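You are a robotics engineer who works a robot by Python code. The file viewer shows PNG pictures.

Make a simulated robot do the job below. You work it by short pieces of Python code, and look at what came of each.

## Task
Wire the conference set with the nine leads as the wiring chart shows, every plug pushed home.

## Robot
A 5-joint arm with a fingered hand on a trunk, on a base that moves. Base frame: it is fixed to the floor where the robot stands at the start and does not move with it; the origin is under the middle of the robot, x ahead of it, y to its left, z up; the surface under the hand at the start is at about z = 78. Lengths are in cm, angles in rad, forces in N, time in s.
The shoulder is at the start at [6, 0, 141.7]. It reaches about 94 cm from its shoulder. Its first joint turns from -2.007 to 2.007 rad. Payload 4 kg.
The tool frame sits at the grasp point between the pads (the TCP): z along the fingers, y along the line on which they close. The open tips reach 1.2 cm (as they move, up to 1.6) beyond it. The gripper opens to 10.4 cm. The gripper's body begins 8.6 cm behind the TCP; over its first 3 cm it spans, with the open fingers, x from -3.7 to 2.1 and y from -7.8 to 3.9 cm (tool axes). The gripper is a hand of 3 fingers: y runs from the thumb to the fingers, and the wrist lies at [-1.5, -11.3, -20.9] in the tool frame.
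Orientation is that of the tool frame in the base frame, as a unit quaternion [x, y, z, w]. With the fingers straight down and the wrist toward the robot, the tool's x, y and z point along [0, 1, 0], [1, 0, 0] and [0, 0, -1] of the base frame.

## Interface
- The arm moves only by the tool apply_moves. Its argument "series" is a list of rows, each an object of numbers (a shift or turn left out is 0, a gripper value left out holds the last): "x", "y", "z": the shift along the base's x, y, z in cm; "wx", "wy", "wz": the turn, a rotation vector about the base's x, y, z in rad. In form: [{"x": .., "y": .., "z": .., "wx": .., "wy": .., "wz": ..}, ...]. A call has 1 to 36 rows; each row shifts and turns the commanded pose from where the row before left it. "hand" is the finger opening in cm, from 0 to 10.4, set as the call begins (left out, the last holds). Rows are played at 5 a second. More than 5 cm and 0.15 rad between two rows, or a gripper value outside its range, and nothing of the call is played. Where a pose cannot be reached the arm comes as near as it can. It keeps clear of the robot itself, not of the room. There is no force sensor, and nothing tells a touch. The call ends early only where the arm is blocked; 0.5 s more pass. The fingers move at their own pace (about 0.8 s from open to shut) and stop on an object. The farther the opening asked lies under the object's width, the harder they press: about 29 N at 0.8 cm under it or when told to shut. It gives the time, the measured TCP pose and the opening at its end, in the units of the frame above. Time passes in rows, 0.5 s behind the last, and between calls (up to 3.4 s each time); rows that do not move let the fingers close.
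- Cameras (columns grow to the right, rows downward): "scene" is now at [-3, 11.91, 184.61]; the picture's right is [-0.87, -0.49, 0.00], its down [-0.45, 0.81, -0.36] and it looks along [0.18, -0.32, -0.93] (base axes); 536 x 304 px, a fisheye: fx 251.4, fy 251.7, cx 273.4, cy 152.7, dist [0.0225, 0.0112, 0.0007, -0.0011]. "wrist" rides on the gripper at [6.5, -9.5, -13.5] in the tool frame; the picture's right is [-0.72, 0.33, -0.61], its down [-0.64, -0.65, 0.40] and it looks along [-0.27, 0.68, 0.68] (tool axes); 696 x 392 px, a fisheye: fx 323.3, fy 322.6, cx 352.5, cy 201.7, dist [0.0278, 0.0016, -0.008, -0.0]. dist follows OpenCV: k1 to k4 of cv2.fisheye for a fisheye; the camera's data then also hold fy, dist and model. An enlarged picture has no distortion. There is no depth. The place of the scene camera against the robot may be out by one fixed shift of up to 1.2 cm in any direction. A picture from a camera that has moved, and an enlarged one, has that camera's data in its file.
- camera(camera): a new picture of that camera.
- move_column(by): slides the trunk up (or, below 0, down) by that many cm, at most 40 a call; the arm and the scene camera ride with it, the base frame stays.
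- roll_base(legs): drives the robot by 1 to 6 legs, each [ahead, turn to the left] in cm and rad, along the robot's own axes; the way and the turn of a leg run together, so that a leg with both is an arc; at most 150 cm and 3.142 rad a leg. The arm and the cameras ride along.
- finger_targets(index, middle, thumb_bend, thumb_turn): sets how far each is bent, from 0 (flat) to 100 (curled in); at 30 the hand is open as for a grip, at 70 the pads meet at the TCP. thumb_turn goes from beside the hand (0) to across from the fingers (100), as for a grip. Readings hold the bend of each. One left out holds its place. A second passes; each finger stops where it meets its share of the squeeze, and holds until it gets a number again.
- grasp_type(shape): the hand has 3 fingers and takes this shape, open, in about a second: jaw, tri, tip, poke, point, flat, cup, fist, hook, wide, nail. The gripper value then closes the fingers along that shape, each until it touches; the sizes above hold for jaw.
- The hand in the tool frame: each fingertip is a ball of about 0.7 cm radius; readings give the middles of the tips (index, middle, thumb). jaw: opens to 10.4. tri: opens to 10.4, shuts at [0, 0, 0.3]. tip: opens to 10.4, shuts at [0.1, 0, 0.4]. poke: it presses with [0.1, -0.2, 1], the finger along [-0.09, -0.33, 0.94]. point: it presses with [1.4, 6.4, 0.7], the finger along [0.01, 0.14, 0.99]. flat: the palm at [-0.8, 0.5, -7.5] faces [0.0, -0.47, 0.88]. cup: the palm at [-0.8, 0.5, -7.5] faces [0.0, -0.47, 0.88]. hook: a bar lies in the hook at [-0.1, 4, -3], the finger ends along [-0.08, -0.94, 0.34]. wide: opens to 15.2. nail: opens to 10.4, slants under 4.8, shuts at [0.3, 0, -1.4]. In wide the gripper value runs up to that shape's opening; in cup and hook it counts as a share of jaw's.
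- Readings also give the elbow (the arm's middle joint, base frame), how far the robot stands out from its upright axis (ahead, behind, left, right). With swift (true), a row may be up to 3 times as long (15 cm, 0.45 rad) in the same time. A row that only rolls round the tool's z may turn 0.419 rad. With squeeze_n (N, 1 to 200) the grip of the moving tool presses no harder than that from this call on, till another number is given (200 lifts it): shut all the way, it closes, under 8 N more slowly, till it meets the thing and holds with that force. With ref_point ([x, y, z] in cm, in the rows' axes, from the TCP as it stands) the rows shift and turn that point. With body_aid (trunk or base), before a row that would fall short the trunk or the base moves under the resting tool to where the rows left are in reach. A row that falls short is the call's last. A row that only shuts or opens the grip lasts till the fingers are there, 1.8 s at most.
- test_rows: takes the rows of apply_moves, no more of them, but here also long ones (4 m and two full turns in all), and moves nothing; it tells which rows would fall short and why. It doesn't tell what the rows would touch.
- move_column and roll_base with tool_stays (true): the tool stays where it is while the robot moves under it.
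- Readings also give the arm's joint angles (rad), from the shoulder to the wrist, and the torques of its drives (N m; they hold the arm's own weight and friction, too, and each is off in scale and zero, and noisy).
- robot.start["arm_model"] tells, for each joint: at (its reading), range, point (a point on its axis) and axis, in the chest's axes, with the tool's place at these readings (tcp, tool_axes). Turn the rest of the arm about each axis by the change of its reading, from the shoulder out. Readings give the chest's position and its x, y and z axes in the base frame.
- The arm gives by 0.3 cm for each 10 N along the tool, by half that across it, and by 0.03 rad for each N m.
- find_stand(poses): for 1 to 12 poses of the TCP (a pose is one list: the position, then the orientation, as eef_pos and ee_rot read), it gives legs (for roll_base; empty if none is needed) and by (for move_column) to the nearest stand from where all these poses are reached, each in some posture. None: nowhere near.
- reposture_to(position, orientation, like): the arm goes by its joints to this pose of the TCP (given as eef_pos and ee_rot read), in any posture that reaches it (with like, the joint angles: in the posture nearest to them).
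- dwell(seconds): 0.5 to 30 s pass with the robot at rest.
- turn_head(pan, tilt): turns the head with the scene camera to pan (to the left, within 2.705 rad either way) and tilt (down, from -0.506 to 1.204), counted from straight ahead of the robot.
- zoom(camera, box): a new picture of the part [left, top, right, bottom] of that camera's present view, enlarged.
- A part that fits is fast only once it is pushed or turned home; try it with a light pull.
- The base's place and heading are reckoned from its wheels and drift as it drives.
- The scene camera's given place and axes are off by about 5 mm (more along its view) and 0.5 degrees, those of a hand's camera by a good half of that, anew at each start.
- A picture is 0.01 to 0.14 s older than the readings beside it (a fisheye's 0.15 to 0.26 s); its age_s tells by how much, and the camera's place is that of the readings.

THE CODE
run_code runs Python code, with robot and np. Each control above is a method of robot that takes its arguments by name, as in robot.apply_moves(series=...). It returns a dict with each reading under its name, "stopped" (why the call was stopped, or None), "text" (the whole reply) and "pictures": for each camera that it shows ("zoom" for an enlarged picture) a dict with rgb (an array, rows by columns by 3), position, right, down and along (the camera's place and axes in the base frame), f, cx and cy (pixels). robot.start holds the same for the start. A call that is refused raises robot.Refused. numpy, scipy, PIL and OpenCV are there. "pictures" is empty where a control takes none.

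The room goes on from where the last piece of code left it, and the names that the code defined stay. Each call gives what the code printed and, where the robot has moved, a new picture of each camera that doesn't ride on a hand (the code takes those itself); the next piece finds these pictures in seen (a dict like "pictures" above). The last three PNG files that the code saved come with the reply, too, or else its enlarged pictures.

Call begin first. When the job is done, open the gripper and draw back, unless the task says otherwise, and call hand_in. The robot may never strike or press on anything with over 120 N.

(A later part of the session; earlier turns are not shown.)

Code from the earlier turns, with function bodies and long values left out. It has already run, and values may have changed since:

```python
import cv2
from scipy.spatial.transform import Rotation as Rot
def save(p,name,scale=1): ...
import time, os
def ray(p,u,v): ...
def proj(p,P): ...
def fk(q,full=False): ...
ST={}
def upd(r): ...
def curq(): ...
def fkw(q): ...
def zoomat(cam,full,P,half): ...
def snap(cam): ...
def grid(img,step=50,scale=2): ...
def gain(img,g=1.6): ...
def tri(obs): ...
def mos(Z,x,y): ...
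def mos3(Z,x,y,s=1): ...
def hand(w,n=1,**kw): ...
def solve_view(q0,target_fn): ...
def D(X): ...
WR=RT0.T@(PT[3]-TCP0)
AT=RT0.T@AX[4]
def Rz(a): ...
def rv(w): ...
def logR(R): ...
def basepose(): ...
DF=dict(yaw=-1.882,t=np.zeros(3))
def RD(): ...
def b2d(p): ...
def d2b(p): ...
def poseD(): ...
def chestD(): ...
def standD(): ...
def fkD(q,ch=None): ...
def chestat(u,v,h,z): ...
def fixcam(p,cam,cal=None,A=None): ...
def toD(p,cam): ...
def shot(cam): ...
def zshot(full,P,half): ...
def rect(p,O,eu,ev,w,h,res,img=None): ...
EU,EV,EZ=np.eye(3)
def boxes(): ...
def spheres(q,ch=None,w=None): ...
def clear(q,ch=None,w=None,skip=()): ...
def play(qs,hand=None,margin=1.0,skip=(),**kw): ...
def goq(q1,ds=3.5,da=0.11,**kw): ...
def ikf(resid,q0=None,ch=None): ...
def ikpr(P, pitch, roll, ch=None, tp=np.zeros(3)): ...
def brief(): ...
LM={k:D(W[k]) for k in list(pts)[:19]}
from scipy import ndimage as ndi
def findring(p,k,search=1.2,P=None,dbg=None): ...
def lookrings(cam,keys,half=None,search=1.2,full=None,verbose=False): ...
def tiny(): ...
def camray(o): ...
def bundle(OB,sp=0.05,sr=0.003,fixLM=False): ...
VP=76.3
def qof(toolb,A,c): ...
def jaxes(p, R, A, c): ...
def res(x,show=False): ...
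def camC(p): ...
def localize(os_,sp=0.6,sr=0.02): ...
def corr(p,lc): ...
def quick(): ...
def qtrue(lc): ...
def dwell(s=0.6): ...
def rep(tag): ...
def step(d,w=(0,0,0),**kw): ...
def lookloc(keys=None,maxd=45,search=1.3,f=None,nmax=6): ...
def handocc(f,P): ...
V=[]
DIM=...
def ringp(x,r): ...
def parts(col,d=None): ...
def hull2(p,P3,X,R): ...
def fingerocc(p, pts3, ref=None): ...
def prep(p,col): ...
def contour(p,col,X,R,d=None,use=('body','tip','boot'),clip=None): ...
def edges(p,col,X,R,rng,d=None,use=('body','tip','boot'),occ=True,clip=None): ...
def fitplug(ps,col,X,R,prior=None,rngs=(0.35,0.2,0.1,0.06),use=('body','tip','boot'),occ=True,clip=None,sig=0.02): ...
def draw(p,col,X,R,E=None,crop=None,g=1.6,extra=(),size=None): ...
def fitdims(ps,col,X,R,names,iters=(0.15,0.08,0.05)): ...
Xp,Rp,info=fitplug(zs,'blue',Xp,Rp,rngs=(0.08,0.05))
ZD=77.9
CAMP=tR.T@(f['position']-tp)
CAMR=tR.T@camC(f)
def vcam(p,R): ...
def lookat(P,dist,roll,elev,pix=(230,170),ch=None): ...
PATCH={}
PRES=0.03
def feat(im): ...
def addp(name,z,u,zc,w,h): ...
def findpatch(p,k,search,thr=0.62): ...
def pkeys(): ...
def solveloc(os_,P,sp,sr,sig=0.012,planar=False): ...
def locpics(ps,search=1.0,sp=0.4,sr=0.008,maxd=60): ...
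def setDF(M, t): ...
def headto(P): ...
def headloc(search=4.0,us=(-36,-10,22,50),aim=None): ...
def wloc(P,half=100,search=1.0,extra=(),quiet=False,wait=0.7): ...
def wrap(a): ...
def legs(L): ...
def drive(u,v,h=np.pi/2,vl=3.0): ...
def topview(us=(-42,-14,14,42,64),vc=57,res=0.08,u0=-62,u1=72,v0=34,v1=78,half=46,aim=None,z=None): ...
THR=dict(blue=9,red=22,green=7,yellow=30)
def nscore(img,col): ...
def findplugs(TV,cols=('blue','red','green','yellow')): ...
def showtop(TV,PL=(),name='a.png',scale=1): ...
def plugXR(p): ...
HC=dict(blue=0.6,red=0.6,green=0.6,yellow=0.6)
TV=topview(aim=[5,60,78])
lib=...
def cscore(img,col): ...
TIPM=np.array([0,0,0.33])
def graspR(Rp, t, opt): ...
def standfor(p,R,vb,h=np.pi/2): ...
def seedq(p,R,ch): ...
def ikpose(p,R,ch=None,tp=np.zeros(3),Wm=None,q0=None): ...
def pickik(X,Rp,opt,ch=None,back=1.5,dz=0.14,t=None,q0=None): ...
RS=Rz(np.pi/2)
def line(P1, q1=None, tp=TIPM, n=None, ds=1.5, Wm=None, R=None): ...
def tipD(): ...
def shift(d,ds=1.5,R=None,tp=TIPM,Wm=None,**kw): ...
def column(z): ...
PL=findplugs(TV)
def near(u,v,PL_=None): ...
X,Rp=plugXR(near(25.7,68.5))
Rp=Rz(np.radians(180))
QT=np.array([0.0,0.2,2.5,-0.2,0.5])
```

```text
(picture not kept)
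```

```python
f=shot('scene'); zs=[zshot(f,np.array([u,VP,88.]),44) for u in (-20,22,50)]
ims=[]
for z,u in zip(zs,(-20,22,50)):
    ims.append(rect(z,[u,VP,88],EU,EZ,44,16,0.04))
    os_=[o for o in (findpatch(z,k,4,0.5) for k in pkeys()) if o]
    print(u,[(o['k'],round(o['sc'],2),tuple((o['Q']-o['P'])[[0,2]].round(1).tolist())) for o in os_])
save(gain(np.vstack(ims)),'a.png',0.8); save(gain(np.hstack([z['rgb'] for z in zs])),'b.png',0.8)
```

```text
-20 [('SPK_r', 0.65, (-0.3, -3.9)), ('C_SPK', 0.94, (-0.6, 0.2)), ('C_SPK_l', 0.69, (1.3, 0.3)), ('C_SPK_r', 0.81, (-0.3, 0.3)), ('C_PWR', 0.93, (-0.1, 0.2)), ('C_PWR_l', 0.86, (-0.1, 0.3)), ('C_PWR_r', 0.86, (0.0, 0.3)), ('C_REC', 0.94, (-0.0, 0.1)), ('C_REC_l', 0.5, (-1.0, 1.8)), ('C_REC_r', 0.56, (-2.0, 0.3)), ('C_MIC_l', 0.51, (-3.8, 1.9)), ('C_MIC_r', 0.52, (2.0, -1.0)), ('S_CTL_l', 0.53, (1.4, -3.0)), ('S_REC_l', 0.52, (0.9, -3.2)), ('S_REC_r', 0.51, (-2.1, -3.2)), ('R_PWR_r', 0.54, (2.6, -3.2)), ('R_IN_r', 0.52, (-3.3, -3.2)), ('M1I_l', 0.5, (-0.0, -1.3)), ('mic1', 0.5, (-2.3, -2.7)), ('cu_l', 0.76, (3.4, 0.4)), ('cu_r', 0.77, (0.3, -1.1))]
22 [('M2I_l', 0.57, (2.8, 3.2)), ('M2O', 0.52, (-3.6, 3.9)), ('M3I_l', 0.52, (2.7, 3.1)), ('M3O', 0.51, (-3.8, 3.7)), ('M4I_l', 0.54, (2.2, 2.5))]
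50 [('M3O', 0.52, (-3.8, 3.7)), ('M4I_l', 0.56, (2.6, 3.1)), ('M5I_l', 0.6, (-0.4, -3.6)), ('M5O_l', 0.54, (-3.5, 3.0))]
at 274 s; pictures: a.png, b.png
```

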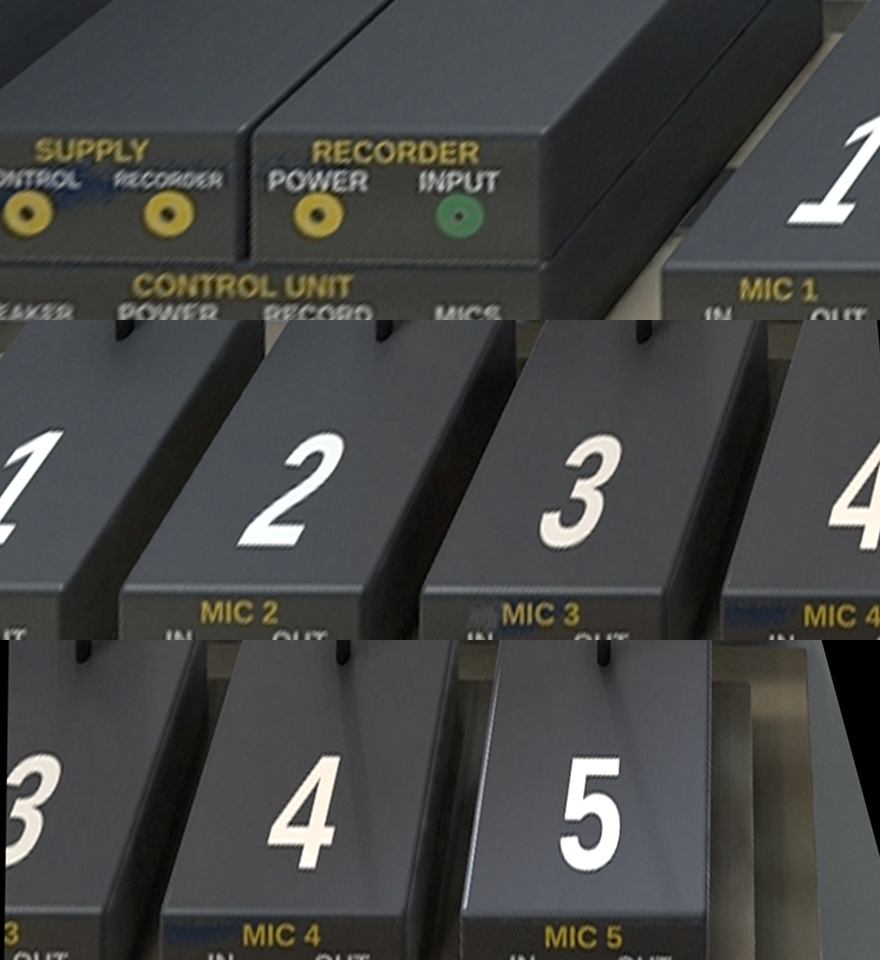

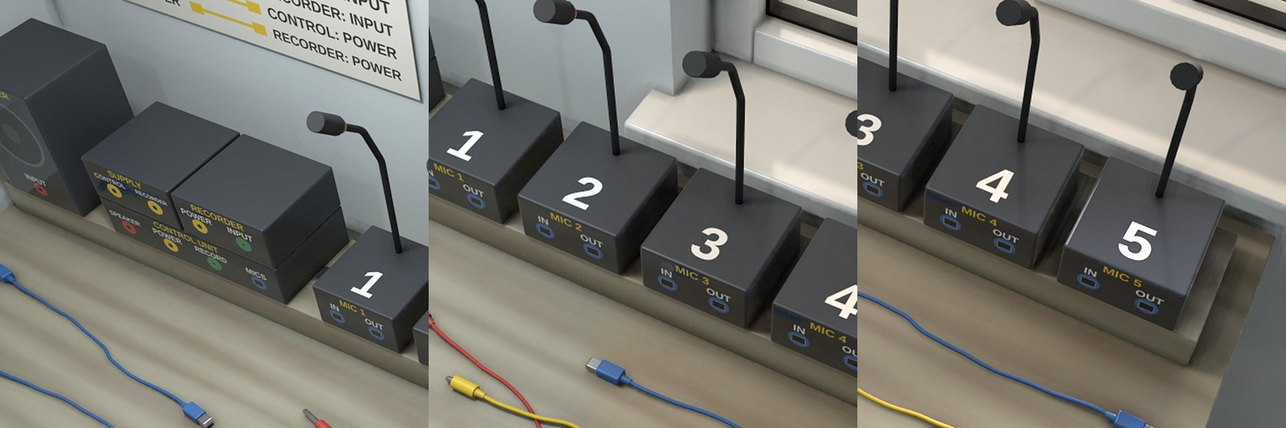

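```python
lib=r'''
def coarse(f,zs,rng=12,yr=0.15):
    res=0.09; O=np.array([7,VP,88.]); Wd,Hh=160,44
    T=rect(f,O,EU,EZ,Wd,Hh,res)
    for zz in zs:
        m=rect(zz,O,EU,EZ,Wd,Hh,res,img=np.full(zz['rgb'].shape[:2],255,np.uint8))>=255; m=cv2.erode(m.astype(np.uint8),np.ones((5,5)))>0; T[m]=rect(zz,O,EU,EZ,Wd,Hh,res)[m]
    F=cv2.GaussianBlur(feat(T),(0,0),0.7); ny,nx=F.shape; c=f['position']; c0=np.array([np.clip(c[0],-20,35),VP,0])
    du,dv,da=np.meshgrid(np.arange(-rng,rng+.1,0.5),np.arange(-rng*0.7,rng*0.7+.1,0.4),np.arange(-yr,yr+1e-6,0.01),indexing='ij'); S=np.zeros(du.shape,np.float32)
    for k in pkeys():
        Pa=PATCH[k]; t=cv2.resize(cv2.GaussianBlur(Pa['T'],(0,0),3.0),None,fx=PRES/res,fy=PRES/res,interpolation=cv2.INTER_AREA)
        cc=cv2.matchTemplate(F,t,cv2.TM_CCOEFF_NORMED); cc=cv2.dilate(np.clip(np.nan_to_num(cc)-0.5,0,0.5),np.ones((9,9)))
        P=Pa['P']; x=P[0]-c0[0]; Pu=c0[0]+x*np.cos(da)+du; Pv=VP+x*np.sin(da)+dv; s=(VP-c[1])/(Pv-c[1]); qu=c[0]+(Pu-c[0])*s; qz=c[2]+(P[2]-c[2])*s
        ix=np.round((qu-O[0])/res+(nx-1)/2-(t.shape[1]-1)/2).astype(int); iy=np.round((O[2]-qz)/res+(ny-1)/2-(t.shape[0]-1)/2).astype(int)
        ok=(ix>=0)&(ix<cc.shape[1])&(iy>=0)&(iy<cc.shape[0]); S+=np.where(ok,cc[iy.clip(0,cc.shape[0]-1),ix.clip(0,cc.shape[1]-1)],0)
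    i=np.unravel_index(S.argmax(),S.shape); far=np.hypot(du-du[i],dv-dv[i])>3
    M=Rz(-da[i]); t=c0-M@(c0+np.array([du[i],dv[i],0]))
    return M,t,(round(float(S[i]),1),round(float(S[far].max()),1) if far.any() else 0,round(float(du[i]),1),round(float(dv[i]),1),round(float(da[i]),3))
def headloc(search=12,us=(-36,-10,22,50),aim=None):
    s=standD(); headto(aim if aim is not None else [np.clip(s[0]*0.6,-10,35),VP,86]); dwell(0.6); f=shot('scene'); zs=[]
    for u in us:
        P=np.array([u,VP,88.]); x=proj(f,P)
        if 30<x[0]<506 and 20<x[1]<284 and np.linalg.norm(P-f['position'])<150: zs.append(zshot(f,P,44))
    old=(DF['yaw'],DF['t'].copy()); s0=standD()
    M,t,info=coarse(f,zs,search,0.15 if search>6 else 0.06); setDF(M,t); zs=[toD(z['raw'],'scene') for z in zs]
    lc=locpics(zs,1.2,sp=[2,2,0.15],sr=[0.002,0.002,0.04],maxd=200)
    if lc is None or lc['n']<12:
        DF['yaw'],DF['t']=old; raise RuntimeError('headloc failed %s %s'%(info,lc and lc['n']))
    setDF(lc['M'],lc['t']); print('headloc',info,lc['n'],lc['N'],lc['rms'],'moved',(standD()-s0).round(3),'stand',standD().round(3))
    return toD(f['raw'],'scene'),lc
'''
exec(lib); open('lib9.py','w').write(lib)
t0=time.time(); f,lc=headloc(); print(time.time()-t0, basepose(), DF); tiny()
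```

```text
headloc (22.0, 4.9, -1.0, -4.4, 0.0) 98 98 0.04 moved [1.117 4.942 0.005] stand [85.63  16.402  1.607]
13.459713220596313 [-13.53  -85.23   -0.271] {'yaw': np.float64(-1.8777073556328483), 't': array([-3.295,  1.354,  0.384])}
at 275 s; pictures: scene, t.png
```

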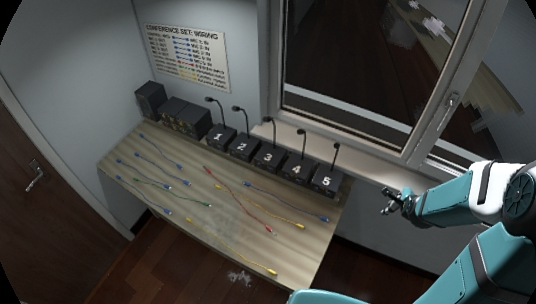

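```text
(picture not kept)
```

```python
lib=r'''
def visfrac(p,R,X,Rp,col,w):
    c=vcam(p,R); h=w/2+0.7; c.update(tool=(p,R),tips=np.array([[0,h,.35],[0,0,0],[0,-h,.3]])); d=DIM[col]
    P=X+np.array([[x,y,z] for x in np.linspace(-d['L']-1,d['tl'],9) for y in(-.9,.9) for z in(-.6,.7)])@Rp.T
    uv=proj(c,P); return float(np.mean(~fingerocc(c,P)&(uv[:,0]>40)&(uv[:,1]>20)&(uv[:,1]<380)&np.array([cv2.pointPolygonTest(BODYPOLY,tuple(map(float,x)),False)<0 for x in uv])))
BODYPOLY=np.array([(365,290),(380,235),(385,170),(440,130),(520,140),(696,170),(696,392),(560,392),(480,285),(400,328)],np.float32)
def hoverq(X,Rp,col,opt,w=3.4,t=None):
    qg,e,tt,_=pickik(X,Rp,opt,t=t); p,R=fkD(qg); best=None
    for a in (0,-1,-2,-3,-4,-5,1,2,3):
        for b in (0,-1,1,-2,2,-3,3,-4,4):
            for h in (2.4,3.2):
                d=Rp@np.array([a,b,h]); sc=visfrac(p+d,R,X,Rp,col,w)-0.02*np.linalg.norm(d)
                if (best is None or sc>best[0]) and (p+d)[1]<VP-4.5: best=(sc,d)
    q,e2,_=ikpose(p+best[1],R,tp=TIPM,q0=qg); qh,_,_=ikpose(p+best[1]+[0,0,7],R,tp=TIPM,q0=q)
    print('grasp t',round(tt,1),'err',round(e,2),'hover',(Rp.T@best[1]).round(1),round(best[0],2),'clear',clear(qg,w=w,skip=('tip',)))
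    return qg,q,qh
def wzoom(P,half=58):
    f=vcam(*poseD()); f.update(cam='wrist',rgb=np.zeros((392,696,1))); return zshot(f,P,half)
def deskprior(col,sz=0.1,sr=0.04):
    return lambda X,R:np.array([(X[2]-ZD-HC[col])/sz,R[2,0]/sr,R[2,1]/sr])
def seedplug(z,col,X,Rp,rng=2.5,da=0.35):
    # best overlap of the plug's outline with the colour mask, in a top view
    res=0.05; O=np.r_[(X-Rp[:,0]*1.3)[:2],ZD+HC[col]]; n=2*(rng+4)
    m=np.clip(cv2.GaussianBlur(nscore(rect(z,O,EU,EV,n,n,res),col),(0,0),1)/THR[col]-0.5,0,1).astype(np.float32); best=(-9,); PP=parts(col)
    for a in np.arange(-da,da+.01,0.05):
        R=Rz(a)@Rp; T=np.zeros((140,140),np.uint8); X0=O+R[:,0]*1.3
        for k in('body','boot'):
            P=X0+PP[k]@R.T; P=z['position']+(P-z['position'])*((O[2]-z['position'][2])/(P[:,2]-z['position'][2]))[:,None]
            xy=np.stack([(P[:,0]-O[0])/res+69.5,(O[1]-P[:,1])/res+69.5],1); cv2.fillConvexPoly(T,cv2.convexHull(np.round(xy).astype(np.int32)),1)
        K=T.astype(np.float32)*1.7-0.7*cv2.dilate(T,np.ones((13,13))); cc=cv2.matchTemplate(m,K/T.sum(),cv2.TM_CCORR); y,x=np.unravel_index(cc.argmax(),cc.shape)
        if cc[y,x]>best[0]: best=(cc[y,x],X0+np.array([(x-(cc.shape[1]-1)/2)*res,-(y-(cc.shape[0]-1)/2)*res,0]),R)
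    return best[1],best[2],float(best[0])
def lookplug(X,Rp,col,rng=2.0,half=70,use=('body','boot')):
    dwell(0.7); z=wzoom(X-Rp[:,0]*1.2,half); X1,R1,sc=seedplug(z,col,X,Rp,rng)
    X2,R2,info=fitplug([z],col,X1,R1,deskprior(col),rngs=(0.25,0.12,0.06),use=use)
    print('plug',X2.round(2),'rpy',np.degrees(Rot.from_matrix(R2).as_euler('xyz')).round(1),'seed',round(sc,2),info['n'],info.get('inl'),info['rms'])
    return X2,R2,z,info
def flat(R): return Rz(np.arctan2(R[1,0],R[0,0]))
'''
exec(lib); open('lib10.py','w').write(lib)
X,Rp=plugXR(near(25.7,68.5)); Rp=Rz(np.radians(180))
column(117); upd(robot.grasp_type(shape='tip')); hand(3.4)
qg,qv,qh=hoverq(X,Rp,'blue','A')
qm=qh.copy(); qm[1:4]=curq()[1:4]; goq(qm); goq(qh); goq(qv,ds=2); brief()
X,Rp,z,info=lookplug(X,Rp,'blue')
save(np.hstack([draw(z,'blue',X,Rp,info['E'][0]),gain(cv2.resize(shot('wrist')['rgb'],(1236,696)))]),'a.png',0.8)
```

```text
grasp t 61.0 err 0.0 hover [-3.  -3.   3.2] 0.89 clear (0.66, 'mid', 'desk')
Traceback (most recent call last):
  File "code34", line 45, in <module>
    qm=qh.copy(); qm[1:4]=curq()[1:4]; goq(qm); goq(qh); goq(qv,ds=2); brief()
                                                         ~~~^^^^^^^^^
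RuntimeError: clearance (0.59, 'f', 'mics')
at 286 s; pictures: scene
```

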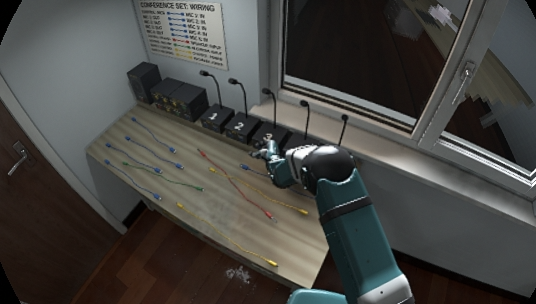

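```python
lib=r'''
def hoverq(X,Rp,col,opt,w=3.4,t=None):
    qg,e,tt,_=pickik(X,Rp,opt,t=t); p,R=fkD(qg); C=[]
    for a in (0,-1,-2,-3,-4,-5,1,2,3):
        for b in (0,-1,1,-2,2,-3,3,-4,4):
            for h in (2.4,3.2):
                d=Rp@np.array([a,b,h]); C.append((visfrac(p+d,R,X,Rp,col,w)-0.025*np.linalg.norm(d),d))
    for sc,d in sorted(C,key=lambda c:-c[0]):
        q,e2,_=ikpose(p+d,R,tp=TIPM,q0=qg)
        if e2<0.1 and clear(q,w=w)[0]>1.8: break
    qh,_,_=ikpose(p+d+[0,0,7],R,tp=TIPM,q0=q)
    print('grasp t',round(tt,1),'err',round(e,2),'hover',(Rp.T@d).round(1),round(sc,2),'clear',clear(qg,w=w,skip=('tip',)))
    return qg,q,qh
'''
exec(lib); open('lib11.py','w').write(lib)
print(clear(curq())); legs([[-6,0]]); brief()
qg,qv,qh=hoverq(X,Rp,'blue','A')
goq(qh); goq(qv,ds=2); brief()
X,Rp,z,info=lookplug(X,Rp,'blue')
save(np.hstack([draw(z,'blue',X,Rp,info['E'][0]),gain(cv2.resize(shot('wrist')['rgb'],(1236,696)))]),'a.png',0.8)
```

```text
(1.06, 'f', 'mics')
t 287.5 tcp [29.16 65.78 88.98] q [-0.766  1.162  1.473 -0.668  1.223] w 3.36 stand [85.912 10.449  1.605] z 117.45
grasp t 51.5 err 0.0 hover [-4.   2.   2.4] 0.87 clear (0.94, 'f', 'desk')
t 289.6 tcp [30.16 66.7  81.37] q [-0.75   1.309  1.319 -0.538  1.117] w 3.36 stand [85.891 10.516  1.605] z 117.52
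Traceback (most recent call last):
  File "code35", line 20, in <module>
    X,Rp,z,info=lookplug(X,Rp,'blue')
                ~~~~~~~~^^^^^^^^^^^^^
cv2.error: OpenCV(4.12.0) /io/opencv/modules/imgproc/src/templmatch.cpp:1168: error: (-215:Assertion failed) (depth == CV_8U || depth == CV_32F) && type == _templ.type() && _img.dims() <= 2 in function 'matchTemplate'
at 290 s; pictures: scene, 477_zoom.png
```

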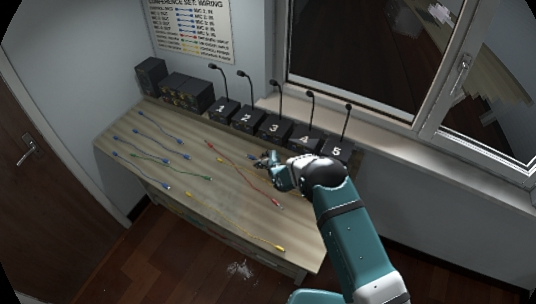

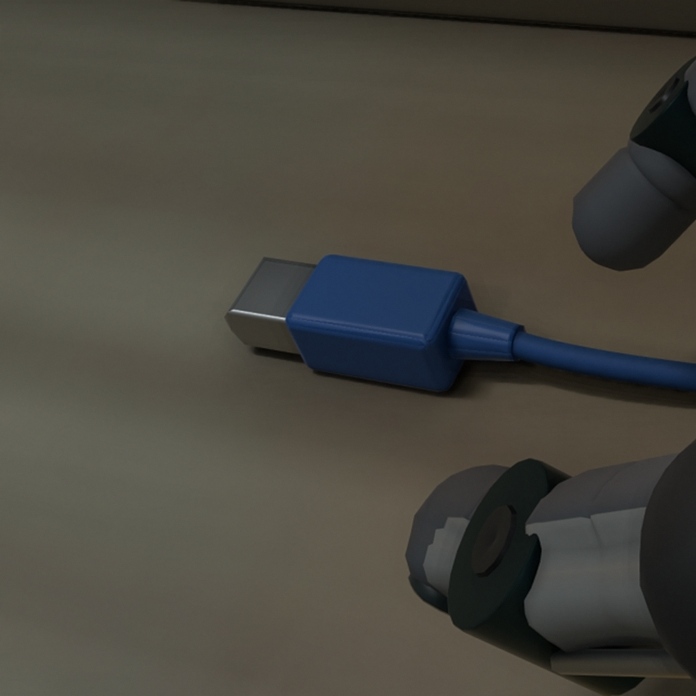

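```python
s_=open('lib10.py').read().replace("cv2.matchTemplate(m,K/T.sum(),","cv2.matchTemplate(m,(K/T.sum()).astype(np.float32),"); open('lib10.py','w').write(s_); exec(s_); exec(open('lib11.py').read())
X,Rp,z,info=lookplug(X,Rp,'blue')
im1=draw(z,'blue',X,Rp,info['E'][0],crop=3.5,size=600)
lib=r'''
def moveto(P,R,ds=1.0,Wm=None,tp=TIPM,**kw):
    # tool point to P as the readings have it (the model's offset is taken out)
    off=(poseD()[0]+poseD()[1]@tp)-(fkD(curq())[0]+fkD(curq())[1]@tp)
    return play(line(np.array(P)-off,ds=ds,R=R,Wm=Wm,tp=tp),**kw)
def tipsW():
    p,R=poseD(); return p+np.array(ST['fingertips'])@R.T
def descend(X,Rp,opt,back=1.5,dz=0.16,t=None,over=1.6):
    Rf=flat(Rp); qg,e,tt,w=pickik(X,Rf,opt,back=back,dz=dz,t=t); p,R=fkD(qg); P=p+R@TIPM
    moveto(P+[0,0,over],R,margin=0.3); moveto(P,R,ds=0.6,margin=0.2,skip=('tip',)); dwell(0.5)
    T=(tipsW()-X)@Rf; print('t',round(tt,1),'tips in plug axes',T[0].round(2),T[2].round(2)); return P,R
'''
exec(lib); open('lib12.py','w').write(lib)
P,R=descend(X,Rp,'A')
X2,R2,z,info=lookplug(X,Rp,'blue',rng=0.6)
print((tipsW()-X2)@R2)
save(np.hstack([im1,draw(z,'blue',X2,R2,info['E'][0],crop=3.5,size=600,extra=tipsW()[[0,2]])]),'a.png')
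```

```text
plug [24.23 68.71 78.33] rpy [ -0.3   0.4 179.4] seed 0.94 98 88 0.051
t 53.0 tips in plug axes [-1.46 -2.38  0.17] [-1.58  2.55  0.29]
plug [24.18 68.71 78.38] rpy [ -0.2   0.1 179.8] seed 0.92 73 67 0.041
[[-1.513 -2.355  0.108]
 [-6.17   0.514  2.509]
 [-1.599  2.576  0.241]]
at 295 s; pictures: scene, a.png
```

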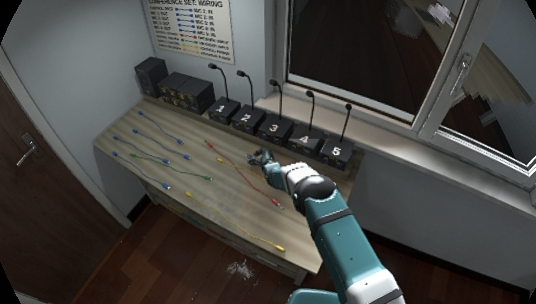

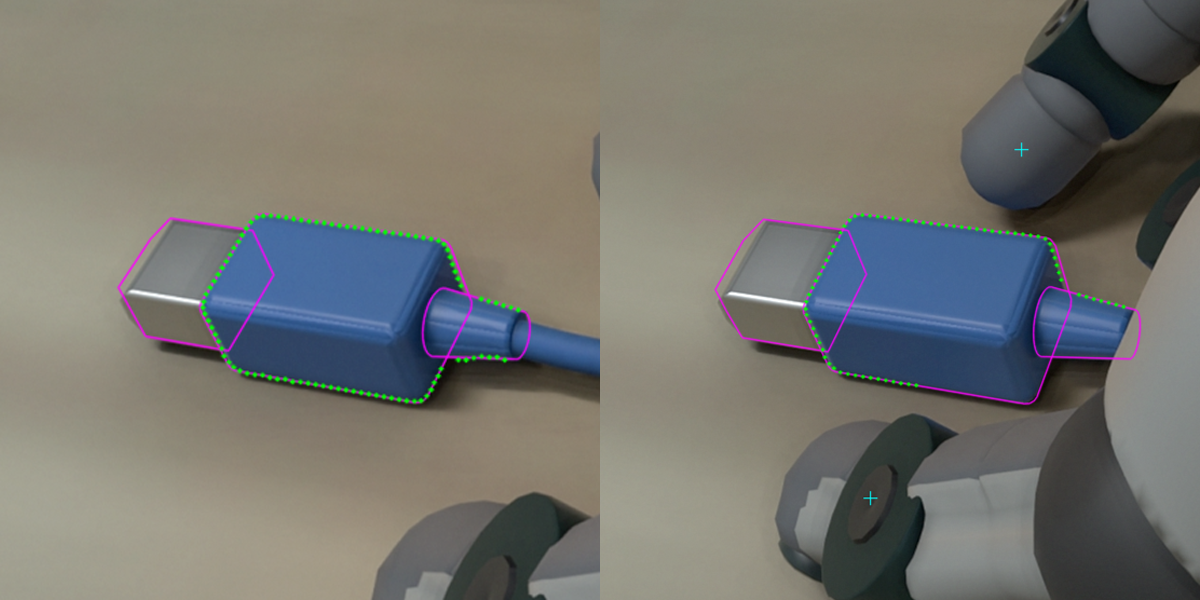

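```python
lib=r'''
def toTool(X,Rp): p,R=poseD(); return R.T@(X-p),R.T@Rp
def fromTool(x,r,pose=None): p,R=pose or poseD(); return p+R@x,R@r
def gripprior(col,z,sy=0.04,sr=None):
    p,R=z['tool']; T=p+z['tips'][[0,2]]@R.T; m=T.mean(0)
    def f(X,Rp):
        l=Rp.T@(m-X)
        if col=='blue': return np.array([l[1]/sy])
        y=np.cross(Rp[:,0],np.cross(R[:,1],Rp[:,0])); return np.array([(m-X)@y/sy,(Rp[:,2]@R[:,1])/0.02])
    return f
def inhand(col,x,r,half=58,rngs=(0.4,0.25,0.12,0.06),use=('body','boot'),wait=0.7,z=None,clip=None):
    if z is None:
        if wait: dwell(wait)
        X,Rp=fromTool(x,r); z=wzoom(X-Rp[:,0]*0.6,half)
    X,Rp=fromTool(x,r,z['tool']); X,Rp,info=fitplug([z],col,X,Rp,gripprior(col,z),rngs=rngs,use=use,clip=clip)
    p,R=z['tool']; x2,r2=R.T@(X-p),R.T@Rp; T=(z['tips'][[0,2]]-x2)@r2
    print('inhand x',x2.round(2),'d',r2[:,0].round(3),'dx',(r.T@(x2-x)).round(2),'drot',np.degrees(logR(r.T@r2)).round(1),'tips',T[0].round(2),T[1].round(2),'w',ST['grip_width'],info['n'],info.get('inl'),info['rms'])
    return x2,r2,draw(z,col,X,Rp,info['E'][0],crop=3.6,size=500)
'''
exec(lib); open('lib13.py','w').write(lib)
x0,r0=toTool(X2,R2)
hand(2.2); r=hand(0,squeeze_n=6); print(r['grip_width'],r['bend'],r['fingertips'])
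x1,r1,i1=inhand('blue',x0,r0)
r=hand(0,squeeze_n=25); print(r['grip_width'],r['bend'],r['fingertips'])
x2,r2,i2=inhand('blue',x1,r1)
shift([0,0,3],ds=0.6,margin=0,skip=('tip',))
x3,r3,i3=inhand('blue',x2,r2)
save(np.hstack([i1,i2,i3]),'a.png')
```

```text
1.7 [66.0, 100.0, 64.0, 100.0] [[0.12, 1.28, 0.29], [-0.85, -0.28, -5.85], [0.06, -1.35, 0.16]]
inhand x [ 0.72 -0.08  1.92] d [ 0.597 -0.046  0.801] dx [ 0.17  0.09 -0.19] drot [0.7 0.4 2.3] tips [-1.67 -1.26  0.35] [-1.71  1.27  0.42] w 1.4 36 36 0.062
1.26 [67.0, 100.0, 66.0, 100.0] [[0.14, 1.17, 0.29], [-0.79, -0.3, -5.8], [0.1, -1.24, 0.21]]
inhand x [ 0.72 -0.11  1.95] d [ 0.606 -0.066  0.793] dx [ 0.02  0.03 -0.02] drot [-0.9 -0.7  1.1] tips [-1.87 -1.23  0.55] [-1.68  1.24  0.57] w 1.16 38 37 0.049
inhand x [ 0.74 -0.06  1.75] d [ 0.584 -0.064  0.81 ] dx [-0.15 -0.04  0.13] drot [-1.   1.6 -0.1] tips [-1.73 -1.19  0.35] [-1.61  1.21  0.3 ] w 1.16 36 36 0.071
at 301 s; pictures: scene, a.png
```

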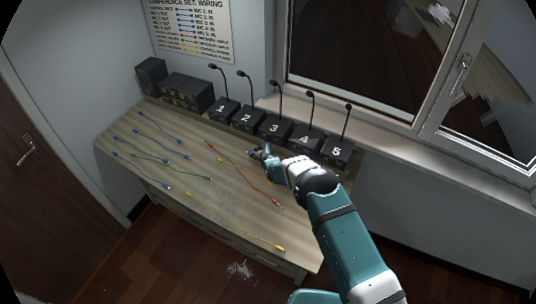

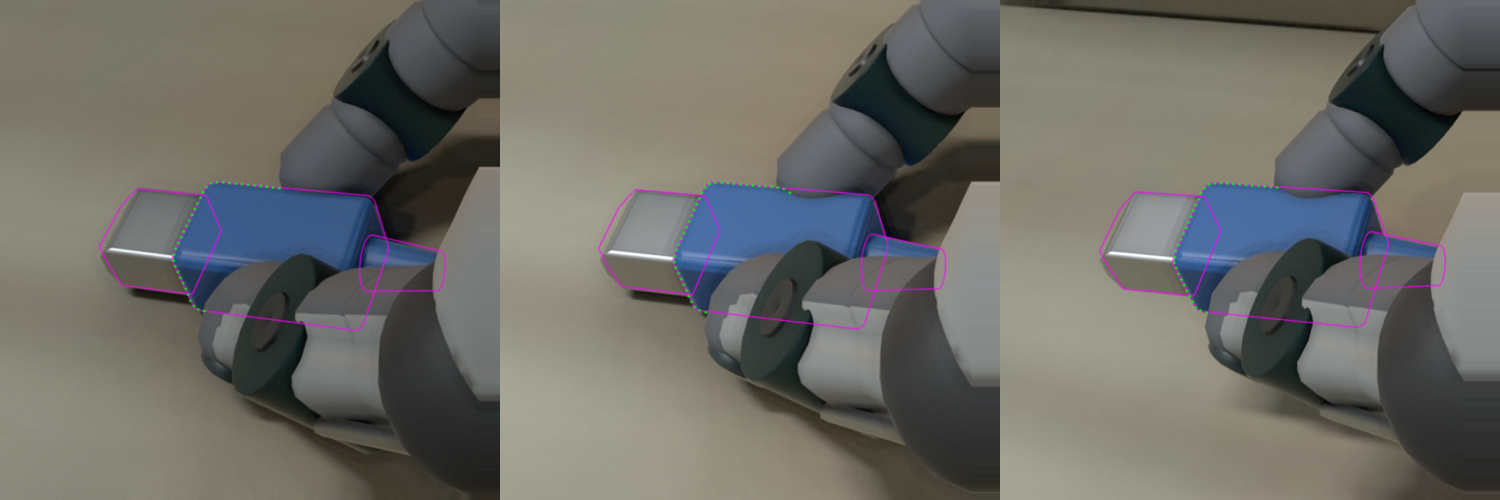

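```python
shift([3,-1,6],ds=1.5)
upd(robot.move_column(by=14)); dwell(0.6)
f=shot('scene'); a=zshot(f,[42,68,88],70)
upd(robot.move_column(by=14)); shift([6,-5,8],ds=1.5); dwell(1.5); brief()
f=shot('scene'); b=zshot(f,tipD()-[0,0,18],70)
x4,r4,i4=inhand('blue',x3,r3,use=('body','boot','tip'))
save(gain(np.hstack([a['rgb'],b['rgb']])),'a.png'); save(i4,'b.png')
```

```text
t 312.0 tcp [ 34.97  62.46 123.82] q [-0.744  0.84   1.815 -0.588  1.134] w 1.16 stand [85.763 10.622  1.605] z 145.27
inhand x [ 0.72 -0.05  1.73] d [ 0.562 -0.039  0.826] dx [-0.03 -0.01 -0.01] drot [ 4.3  1.6 -1.4] tips [-1.68 -1.2   0.4 ] [-1.52  1.21  0.23] w 1.16 69 59 0.133
at 313 s; pictures: scene, a.png, b.png
```

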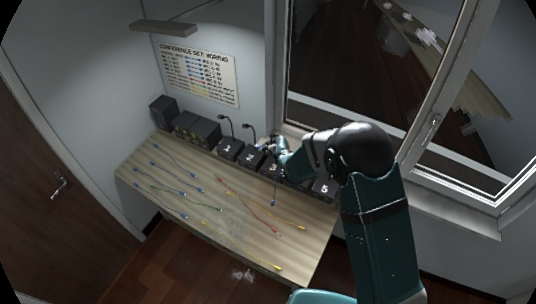

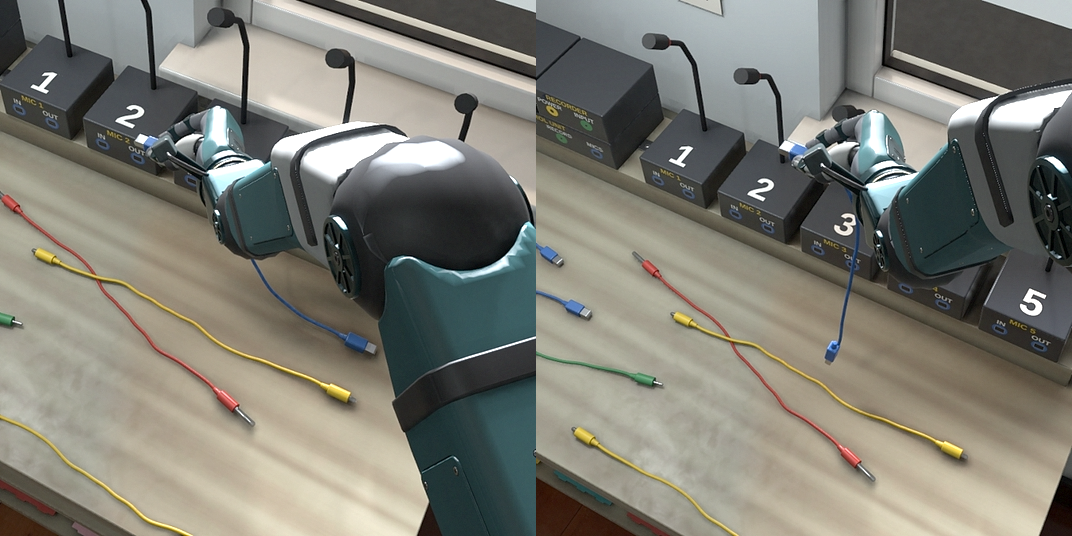

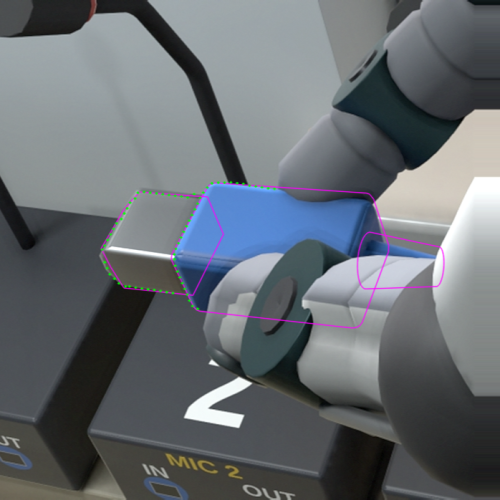

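```python
X,Rp=fromTool(x4,r4); zA=wzoom(X-Rp[:,0]*0.6,58); dwell(8); zB=wzoom(X-Rp[:,0]*0.6,58)
print(ST['fingertips'],ST['grip_width'])
def maskimg(z,depth=19):
    H,Wd=z['rgb'].shape[:2]; ys,xs=np.mgrid[0:H:4,0:Wd:4]; d=((xs-z['cx'])/z['f'])[...,None]*z['right']+((ys-z['cy'])/z['f'])[...,None]*z['down']+z['along']; d/=np.linalg.norm(d,axis=2)[...,None]
    m=fingerocc(z,z['position']+d.reshape(-1,3)*depth).reshape(xs.shape); m=cv2.resize(m.astype(np.uint8),(Wd,H),interpolation=cv2.INTER_NEAREST)
    im=gain(z['rgb']).copy(); cs,_=cv2.findContours(m,cv2.RETR_LIST,cv2.CHAIN_APPROX_NONE); cv2.drawContours(im,cs,-1,(255,255,0),1); return im
save(np.hstack([maskimg(zA),gain(zB['rgb'])]),'a.png')
d=np.abs(zA['rgb'].astype(int)-zB['rgb']).max(2); save(np.clip(d*5,0,255).astype(np.uint8),'b.png',0.7)
```

```text
[[0.08, 1.23, 0.19], [-0.71, -0.2, -5.88], [0.08, -1.19, 0.27]] 1.16
at 323 s; pictures: scene, a.png, b.png
```

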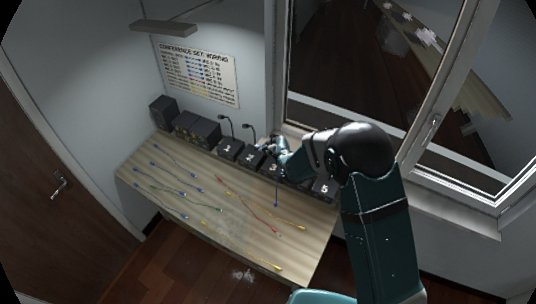

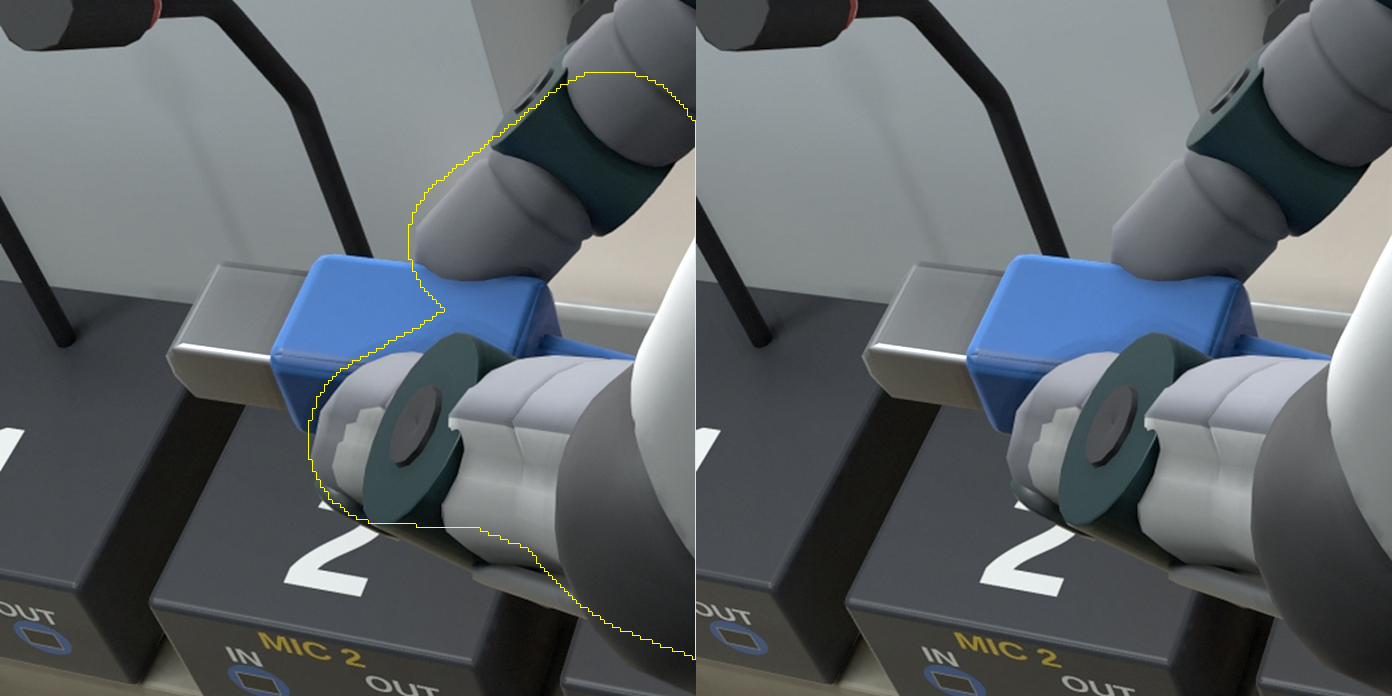

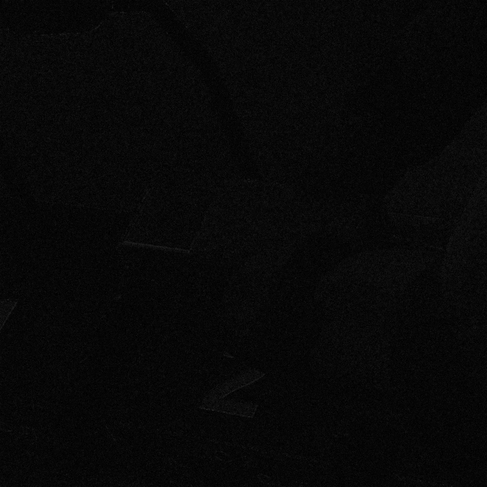

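```python
poly=[(308,425),(322,378),(372,350),(412,348),(445,328),(480,336),(520,353),(626,351),(655,300),(696,228),(800,130),(1000,80),(1200,700),(800,800),(620,662),(585,622),(480,587),(380,530),(345,527),(313,495)]
Cz=camC(zA); THP=np.array([Cz.T@ray(zA,*p_) for p_ in poly]); THP=THP[:,:2]/THP[:,2:]
THW=np.interp([p_[0] for p_ in poly],[300,480,640,1000],[1,0.95,0.5,0.2])
_c=CAMR.T@(np.array([0.08,-1.2,0.25])-CAMP); TH0=_c[:2]/_c[2]
lib=r'''
def fingerocc(p,pts3):
    tp,tR=p['tool']; T=p['tips']; c=p['position']; C=camC(p); e=(pts3-c)@C; e=e[:,:2]/e[:,2:]
    a=CAMR.T@(np.array([0.08,T[2][1],0.25])-CAMP); poly=((THP+THW[:,None]*(a[:2]/a[2]-TH0))*1000).astype(np.float32)
    out=np.array([cv2.pointPolygonTest(poly,(float(x*1000),float(y*1000)),True)>-4.5 for x,y in e])
    d=pts3-c; Ln=np.linalg.norm(d,axis=1); d=d/Ln[:,None]
    for s in np.linspace(0,1,6):
        x=tp+tR@(T[0]+np.array([0,0.25,-1.9])*s)-c; r=0.78; t=d@x; dist=np.sqrt(np.maximum(x@x-t*t,0)); out|=(dist<r)&(t-np.sqrt(np.maximum(r*r-dist*dist,0))<Ln+0.1)
    return out
'''
exec(lib); open('lib14.py','w').write(lib)
print('ref',x0,r0[:,0]); print('x2',x2,r2[:,0])
x5,r5,i5=inhand('blue',x4,r4,z=zB,use=('body','boot','tip'))
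x6,r6,i6=inhand('blue',x4,r4,z=zB,use=('body','boot'))
for r_ in (r0,r1,r2,r3,r5,r6): print(np.degrees(logR(r0.T@r_)).round(1))
save(np.hstack([i5,i6]),'a.png',1.3)
```

```text
ref [0.779 0.007 1.677] [ 0.603 -0.006  0.798]
x2 [ 0.722 -0.114  1.947] [ 0.606 -0.066  0.793]
inhand x [ 0.68 -0.01  1.81] d [ 0.562 -0.022  0.827] dx [ 0.05 -0.05 -0.07] drot [-2.4 -0.  -1. ] tips [-1.71 -1.2   0.42] [-1.59  1.22  0.36] w 1.16 76 63 0.104
inhand x [0.72 0.02 1.82] d [ 0.622 -0.012  0.783] dx [ 0.07 -0.08 -0.04] drot [-4.3 -4.3 -1.5] tips [-1.68 -1.2   0.48] [-1.59  1.22  0.49] w 1.16 40 39 0.061
[0. 0. 0.]
[0.7 0.4 2.3]
[-0.1 -0.3  3.4]
[-1.1  1.2  3.4]
[0.7 2.9 0.9]
[-1.2 -1.4  0.4]
at 323 s; pictures: a.png
```

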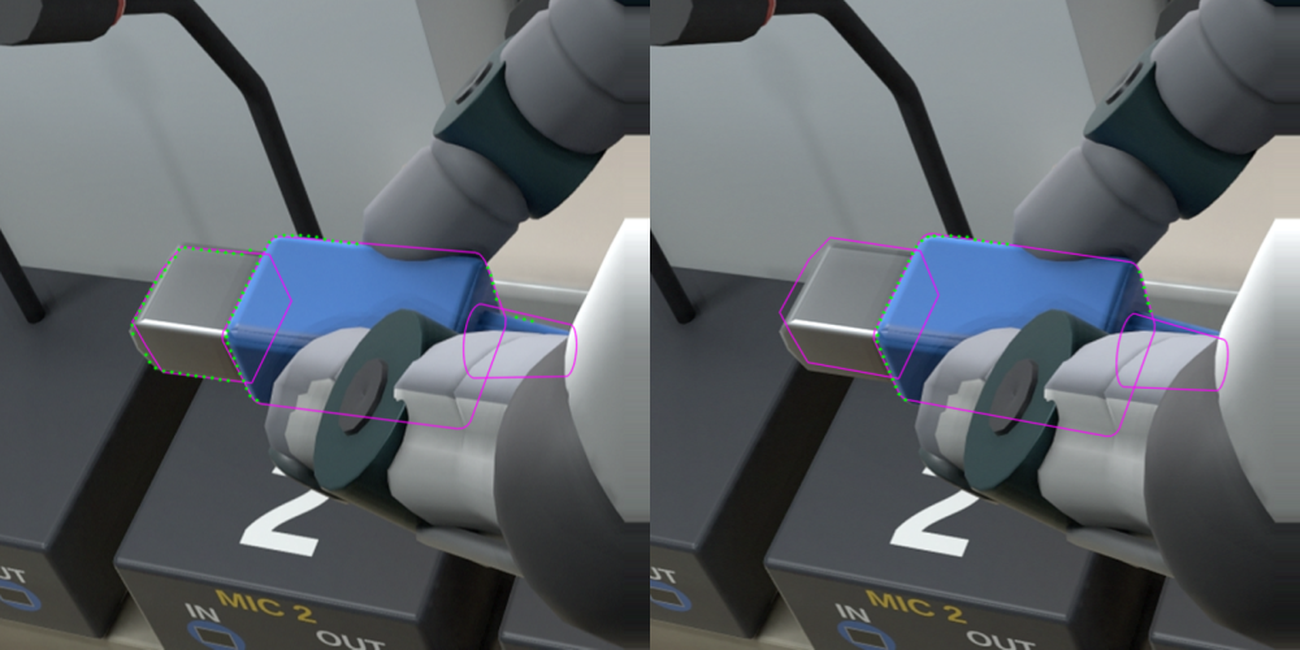

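```python
zs=[v[1] for v in V]; Ps=[]
for z in zs:
    Xa,Ra,info=fitplug([z],'blue',np.array([-9.2,60.22,78.47]),Rz(-0.166),lambda X,R:np.array([R[2,0]/0.002,R[2,1]/0.002,(X[2]-78.5)/0.2]),rngs=(0.15,0.08,0.05),use=('body',),occ=False); print(Xa.round(2),np.degrees(logR(Ra)).round(1),info['rms']); Ps.append((Xa,Ra))
def inplug(z,XR):
    X,R=XR; o=dict(z); o['position']=R.T@(z['position']-X)
    for k in('right','down','along'): o[k]=R.T@z[k]
    return o
zp=[inplug(z,p_) for z,p_ in zip(zs,Ps)]
for k,l in dict(ff=[(638,396),(595,196),(462,634)],nf=[(576,452),(597,263),(380,630)],nb=[(562,472),(600,292),(328,625)],tipnt=[(580,466),(612,264),(366,648)],bootend_top=None).items():
    if l: X,e=tri([(z,*uv) for z,uv in zip(zp,l)]); print(k,X.round(2),round(e,3))
save(np.hstack([draw(z,'blue',*p_,crop=3,size=640) for z,p_ in zip(zs,Ps)]),'a.png')
# hand over the desk's front, lead hanging clear
q=curq(); q1=np.array([-0.3,0.55,2.35,-0.85,1.13]); print(fkD(q1)[0],fkD(q1)[1]@r5)
```

```text
[-9.17 60.39 78.23] [-0.  -0.  -8.7] 0.028
[-9.2  60.39 78.18] [ 0.  -0.  -8.5] 0.037
[-9.18 60.46 78.24] [ 0.  -0.  -8.4] 0.032
ff [1.12 0.58 0.37] 0.026
nf [ 1.11 -0.5   0.29] 0.016
nb [ 1.16 -0.59 -0.4 ] 0.09
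tipnt [ 1.31 -0.51  0.15] 0.026
[ 64.251  66.227 127.352] [[-0.899 -0.436 -0.046]
 [ 0.436 -0.9    0.003]
 [-0.043 -0.017  0.999]]
at 323 s; pictures: a.png
```

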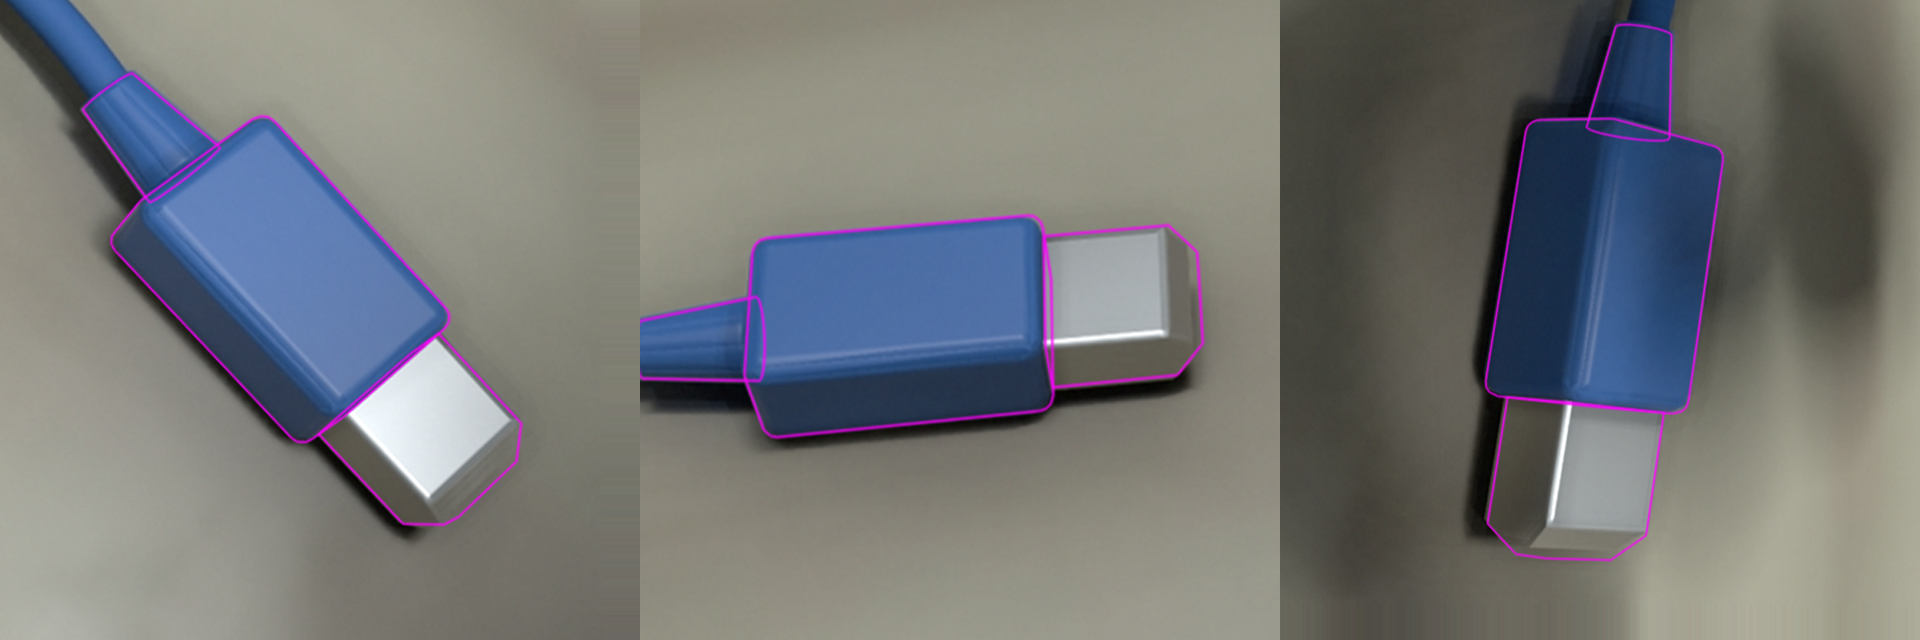

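```python
ZD=77.62; DIM['blue'].update(tl=1.36,ch=0.22,tw=1.17,b0=0.37,b1=0.25)
lib=r'''
def toolfor(k,x,r,out=0.0,Rs=None):
    Rs=RS if Rs is None else Rs; R=Rs@r.T; X=LM[k]-EV*out; return X-R@x,R
def drive(u,v,h=np.pi/2,vl=1.0):
    s=standD()
    if abs(u-s[0])>2.0:
        if s[1]>vl+1: legs([[(vl-s[1])/np.sin(s[2]),0]]); s=standD()
        d=np.array([u-s[0],min(v,vl)-s[1]]); a=np.arctan2(d[1],d[0]); n=np.linalg.norm(d)
        if a>np.pi*0.75 or a<-np.pi/4: a=wrap(a+np.pi); n=-n
        legs([[0,wrap(a-s[2])]])
        if abs(n)>60:
            legs([[n/2,0]])
            try: headloc()
            except RuntimeError as e: print(e)
            s=standD(); d=np.array([u-s[0],min(v,vl)-s[1]]); a=np.arctan2(d[1]*np.sign(n),d[0]*np.sign(n)); n=np.sign(n)*np.linalg.norm(d)
            if abs(wrap(a-s[2]))>0.04: legs([[0,wrap(a-s[2])]])
        legs([[n,0]]); legs([[0,wrap(h-standD()[2])]])
        headloc()
    s=standD(); d=np.array([u-s[0],v-s[1]])
    if d[1]>3:
        a=np.clip(np.arctan2(d[1],d[0]),h-0.2,h+0.2)
        if abs(a-s[2])>0.04: legs([[0,a-s[2]]])
    s=standD()
    if abs(v-s[1])>0.4: legs([[(v-s[1])/np.sin(s[2]),0]])
    return headloc(search=4)
'''
exec(lib); open('lib15.py','w').write(lib)
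x,r=x5,r5
p,R=toolfor('M5I',x,r,out=0.5); print(standfor(p,R,10))
goq([-0.5,0.55,2.35,-0.85,1.13],ds=2); brief()
f,lc=drive(standfor(p,R,10)[0],10); brief()
x,r,im=inhand('blue',x,r,use=('body','boot','tip')); save(im,'a.png')
```

```text
(np.float64(5.576851020656207), np.float64(55.413292053414196), np.float64(95.9759502832519))
t 325.3 tcp [ 54.81  60.81 127.25] q [-0.499  0.55   2.349 -0.841  1.133] w 1.16 stand [85.822 10.599  1.605] z 145.32
headloc (17.6, 8.4, 3.0, 2.4, -0.04) 90 90 0.04 moved [ 0.295 -1.866  0.041] stand [46.962  0.876  0.   ]
headloc (5.0, 2.4, -2.0, -0.4, 0.04) 21 21 0.05 moved [-1.524  0.005 -0.043] stand [4.996 0.544 1.558]
headloc (14.3, 1.1, 0.0, -0.0, 0.0) 53 53 0.03 moved [-0.15   0.142  0.   ] stand [5.27  9.826 1.509]
t 352.0 tcp [-20.62  63.02 127.2 ] q [-0.501  0.553  2.347 -0.846  1.131] w 0.99 stand [5.27  9.826 1.509] z 145.12
inhand x [ 0.63 -0.01  1.89] d [ 0.521 -0.001  0.854] dx [ 0.04 -0.01 -0.09] drot [-7.4  2.8 -1.1] tips [-1.63 -1.1   0.24] [-1.75  1.11  0.71] w 1.0 65 51 0.119
at 354 s; pictures: scene, a.png
```

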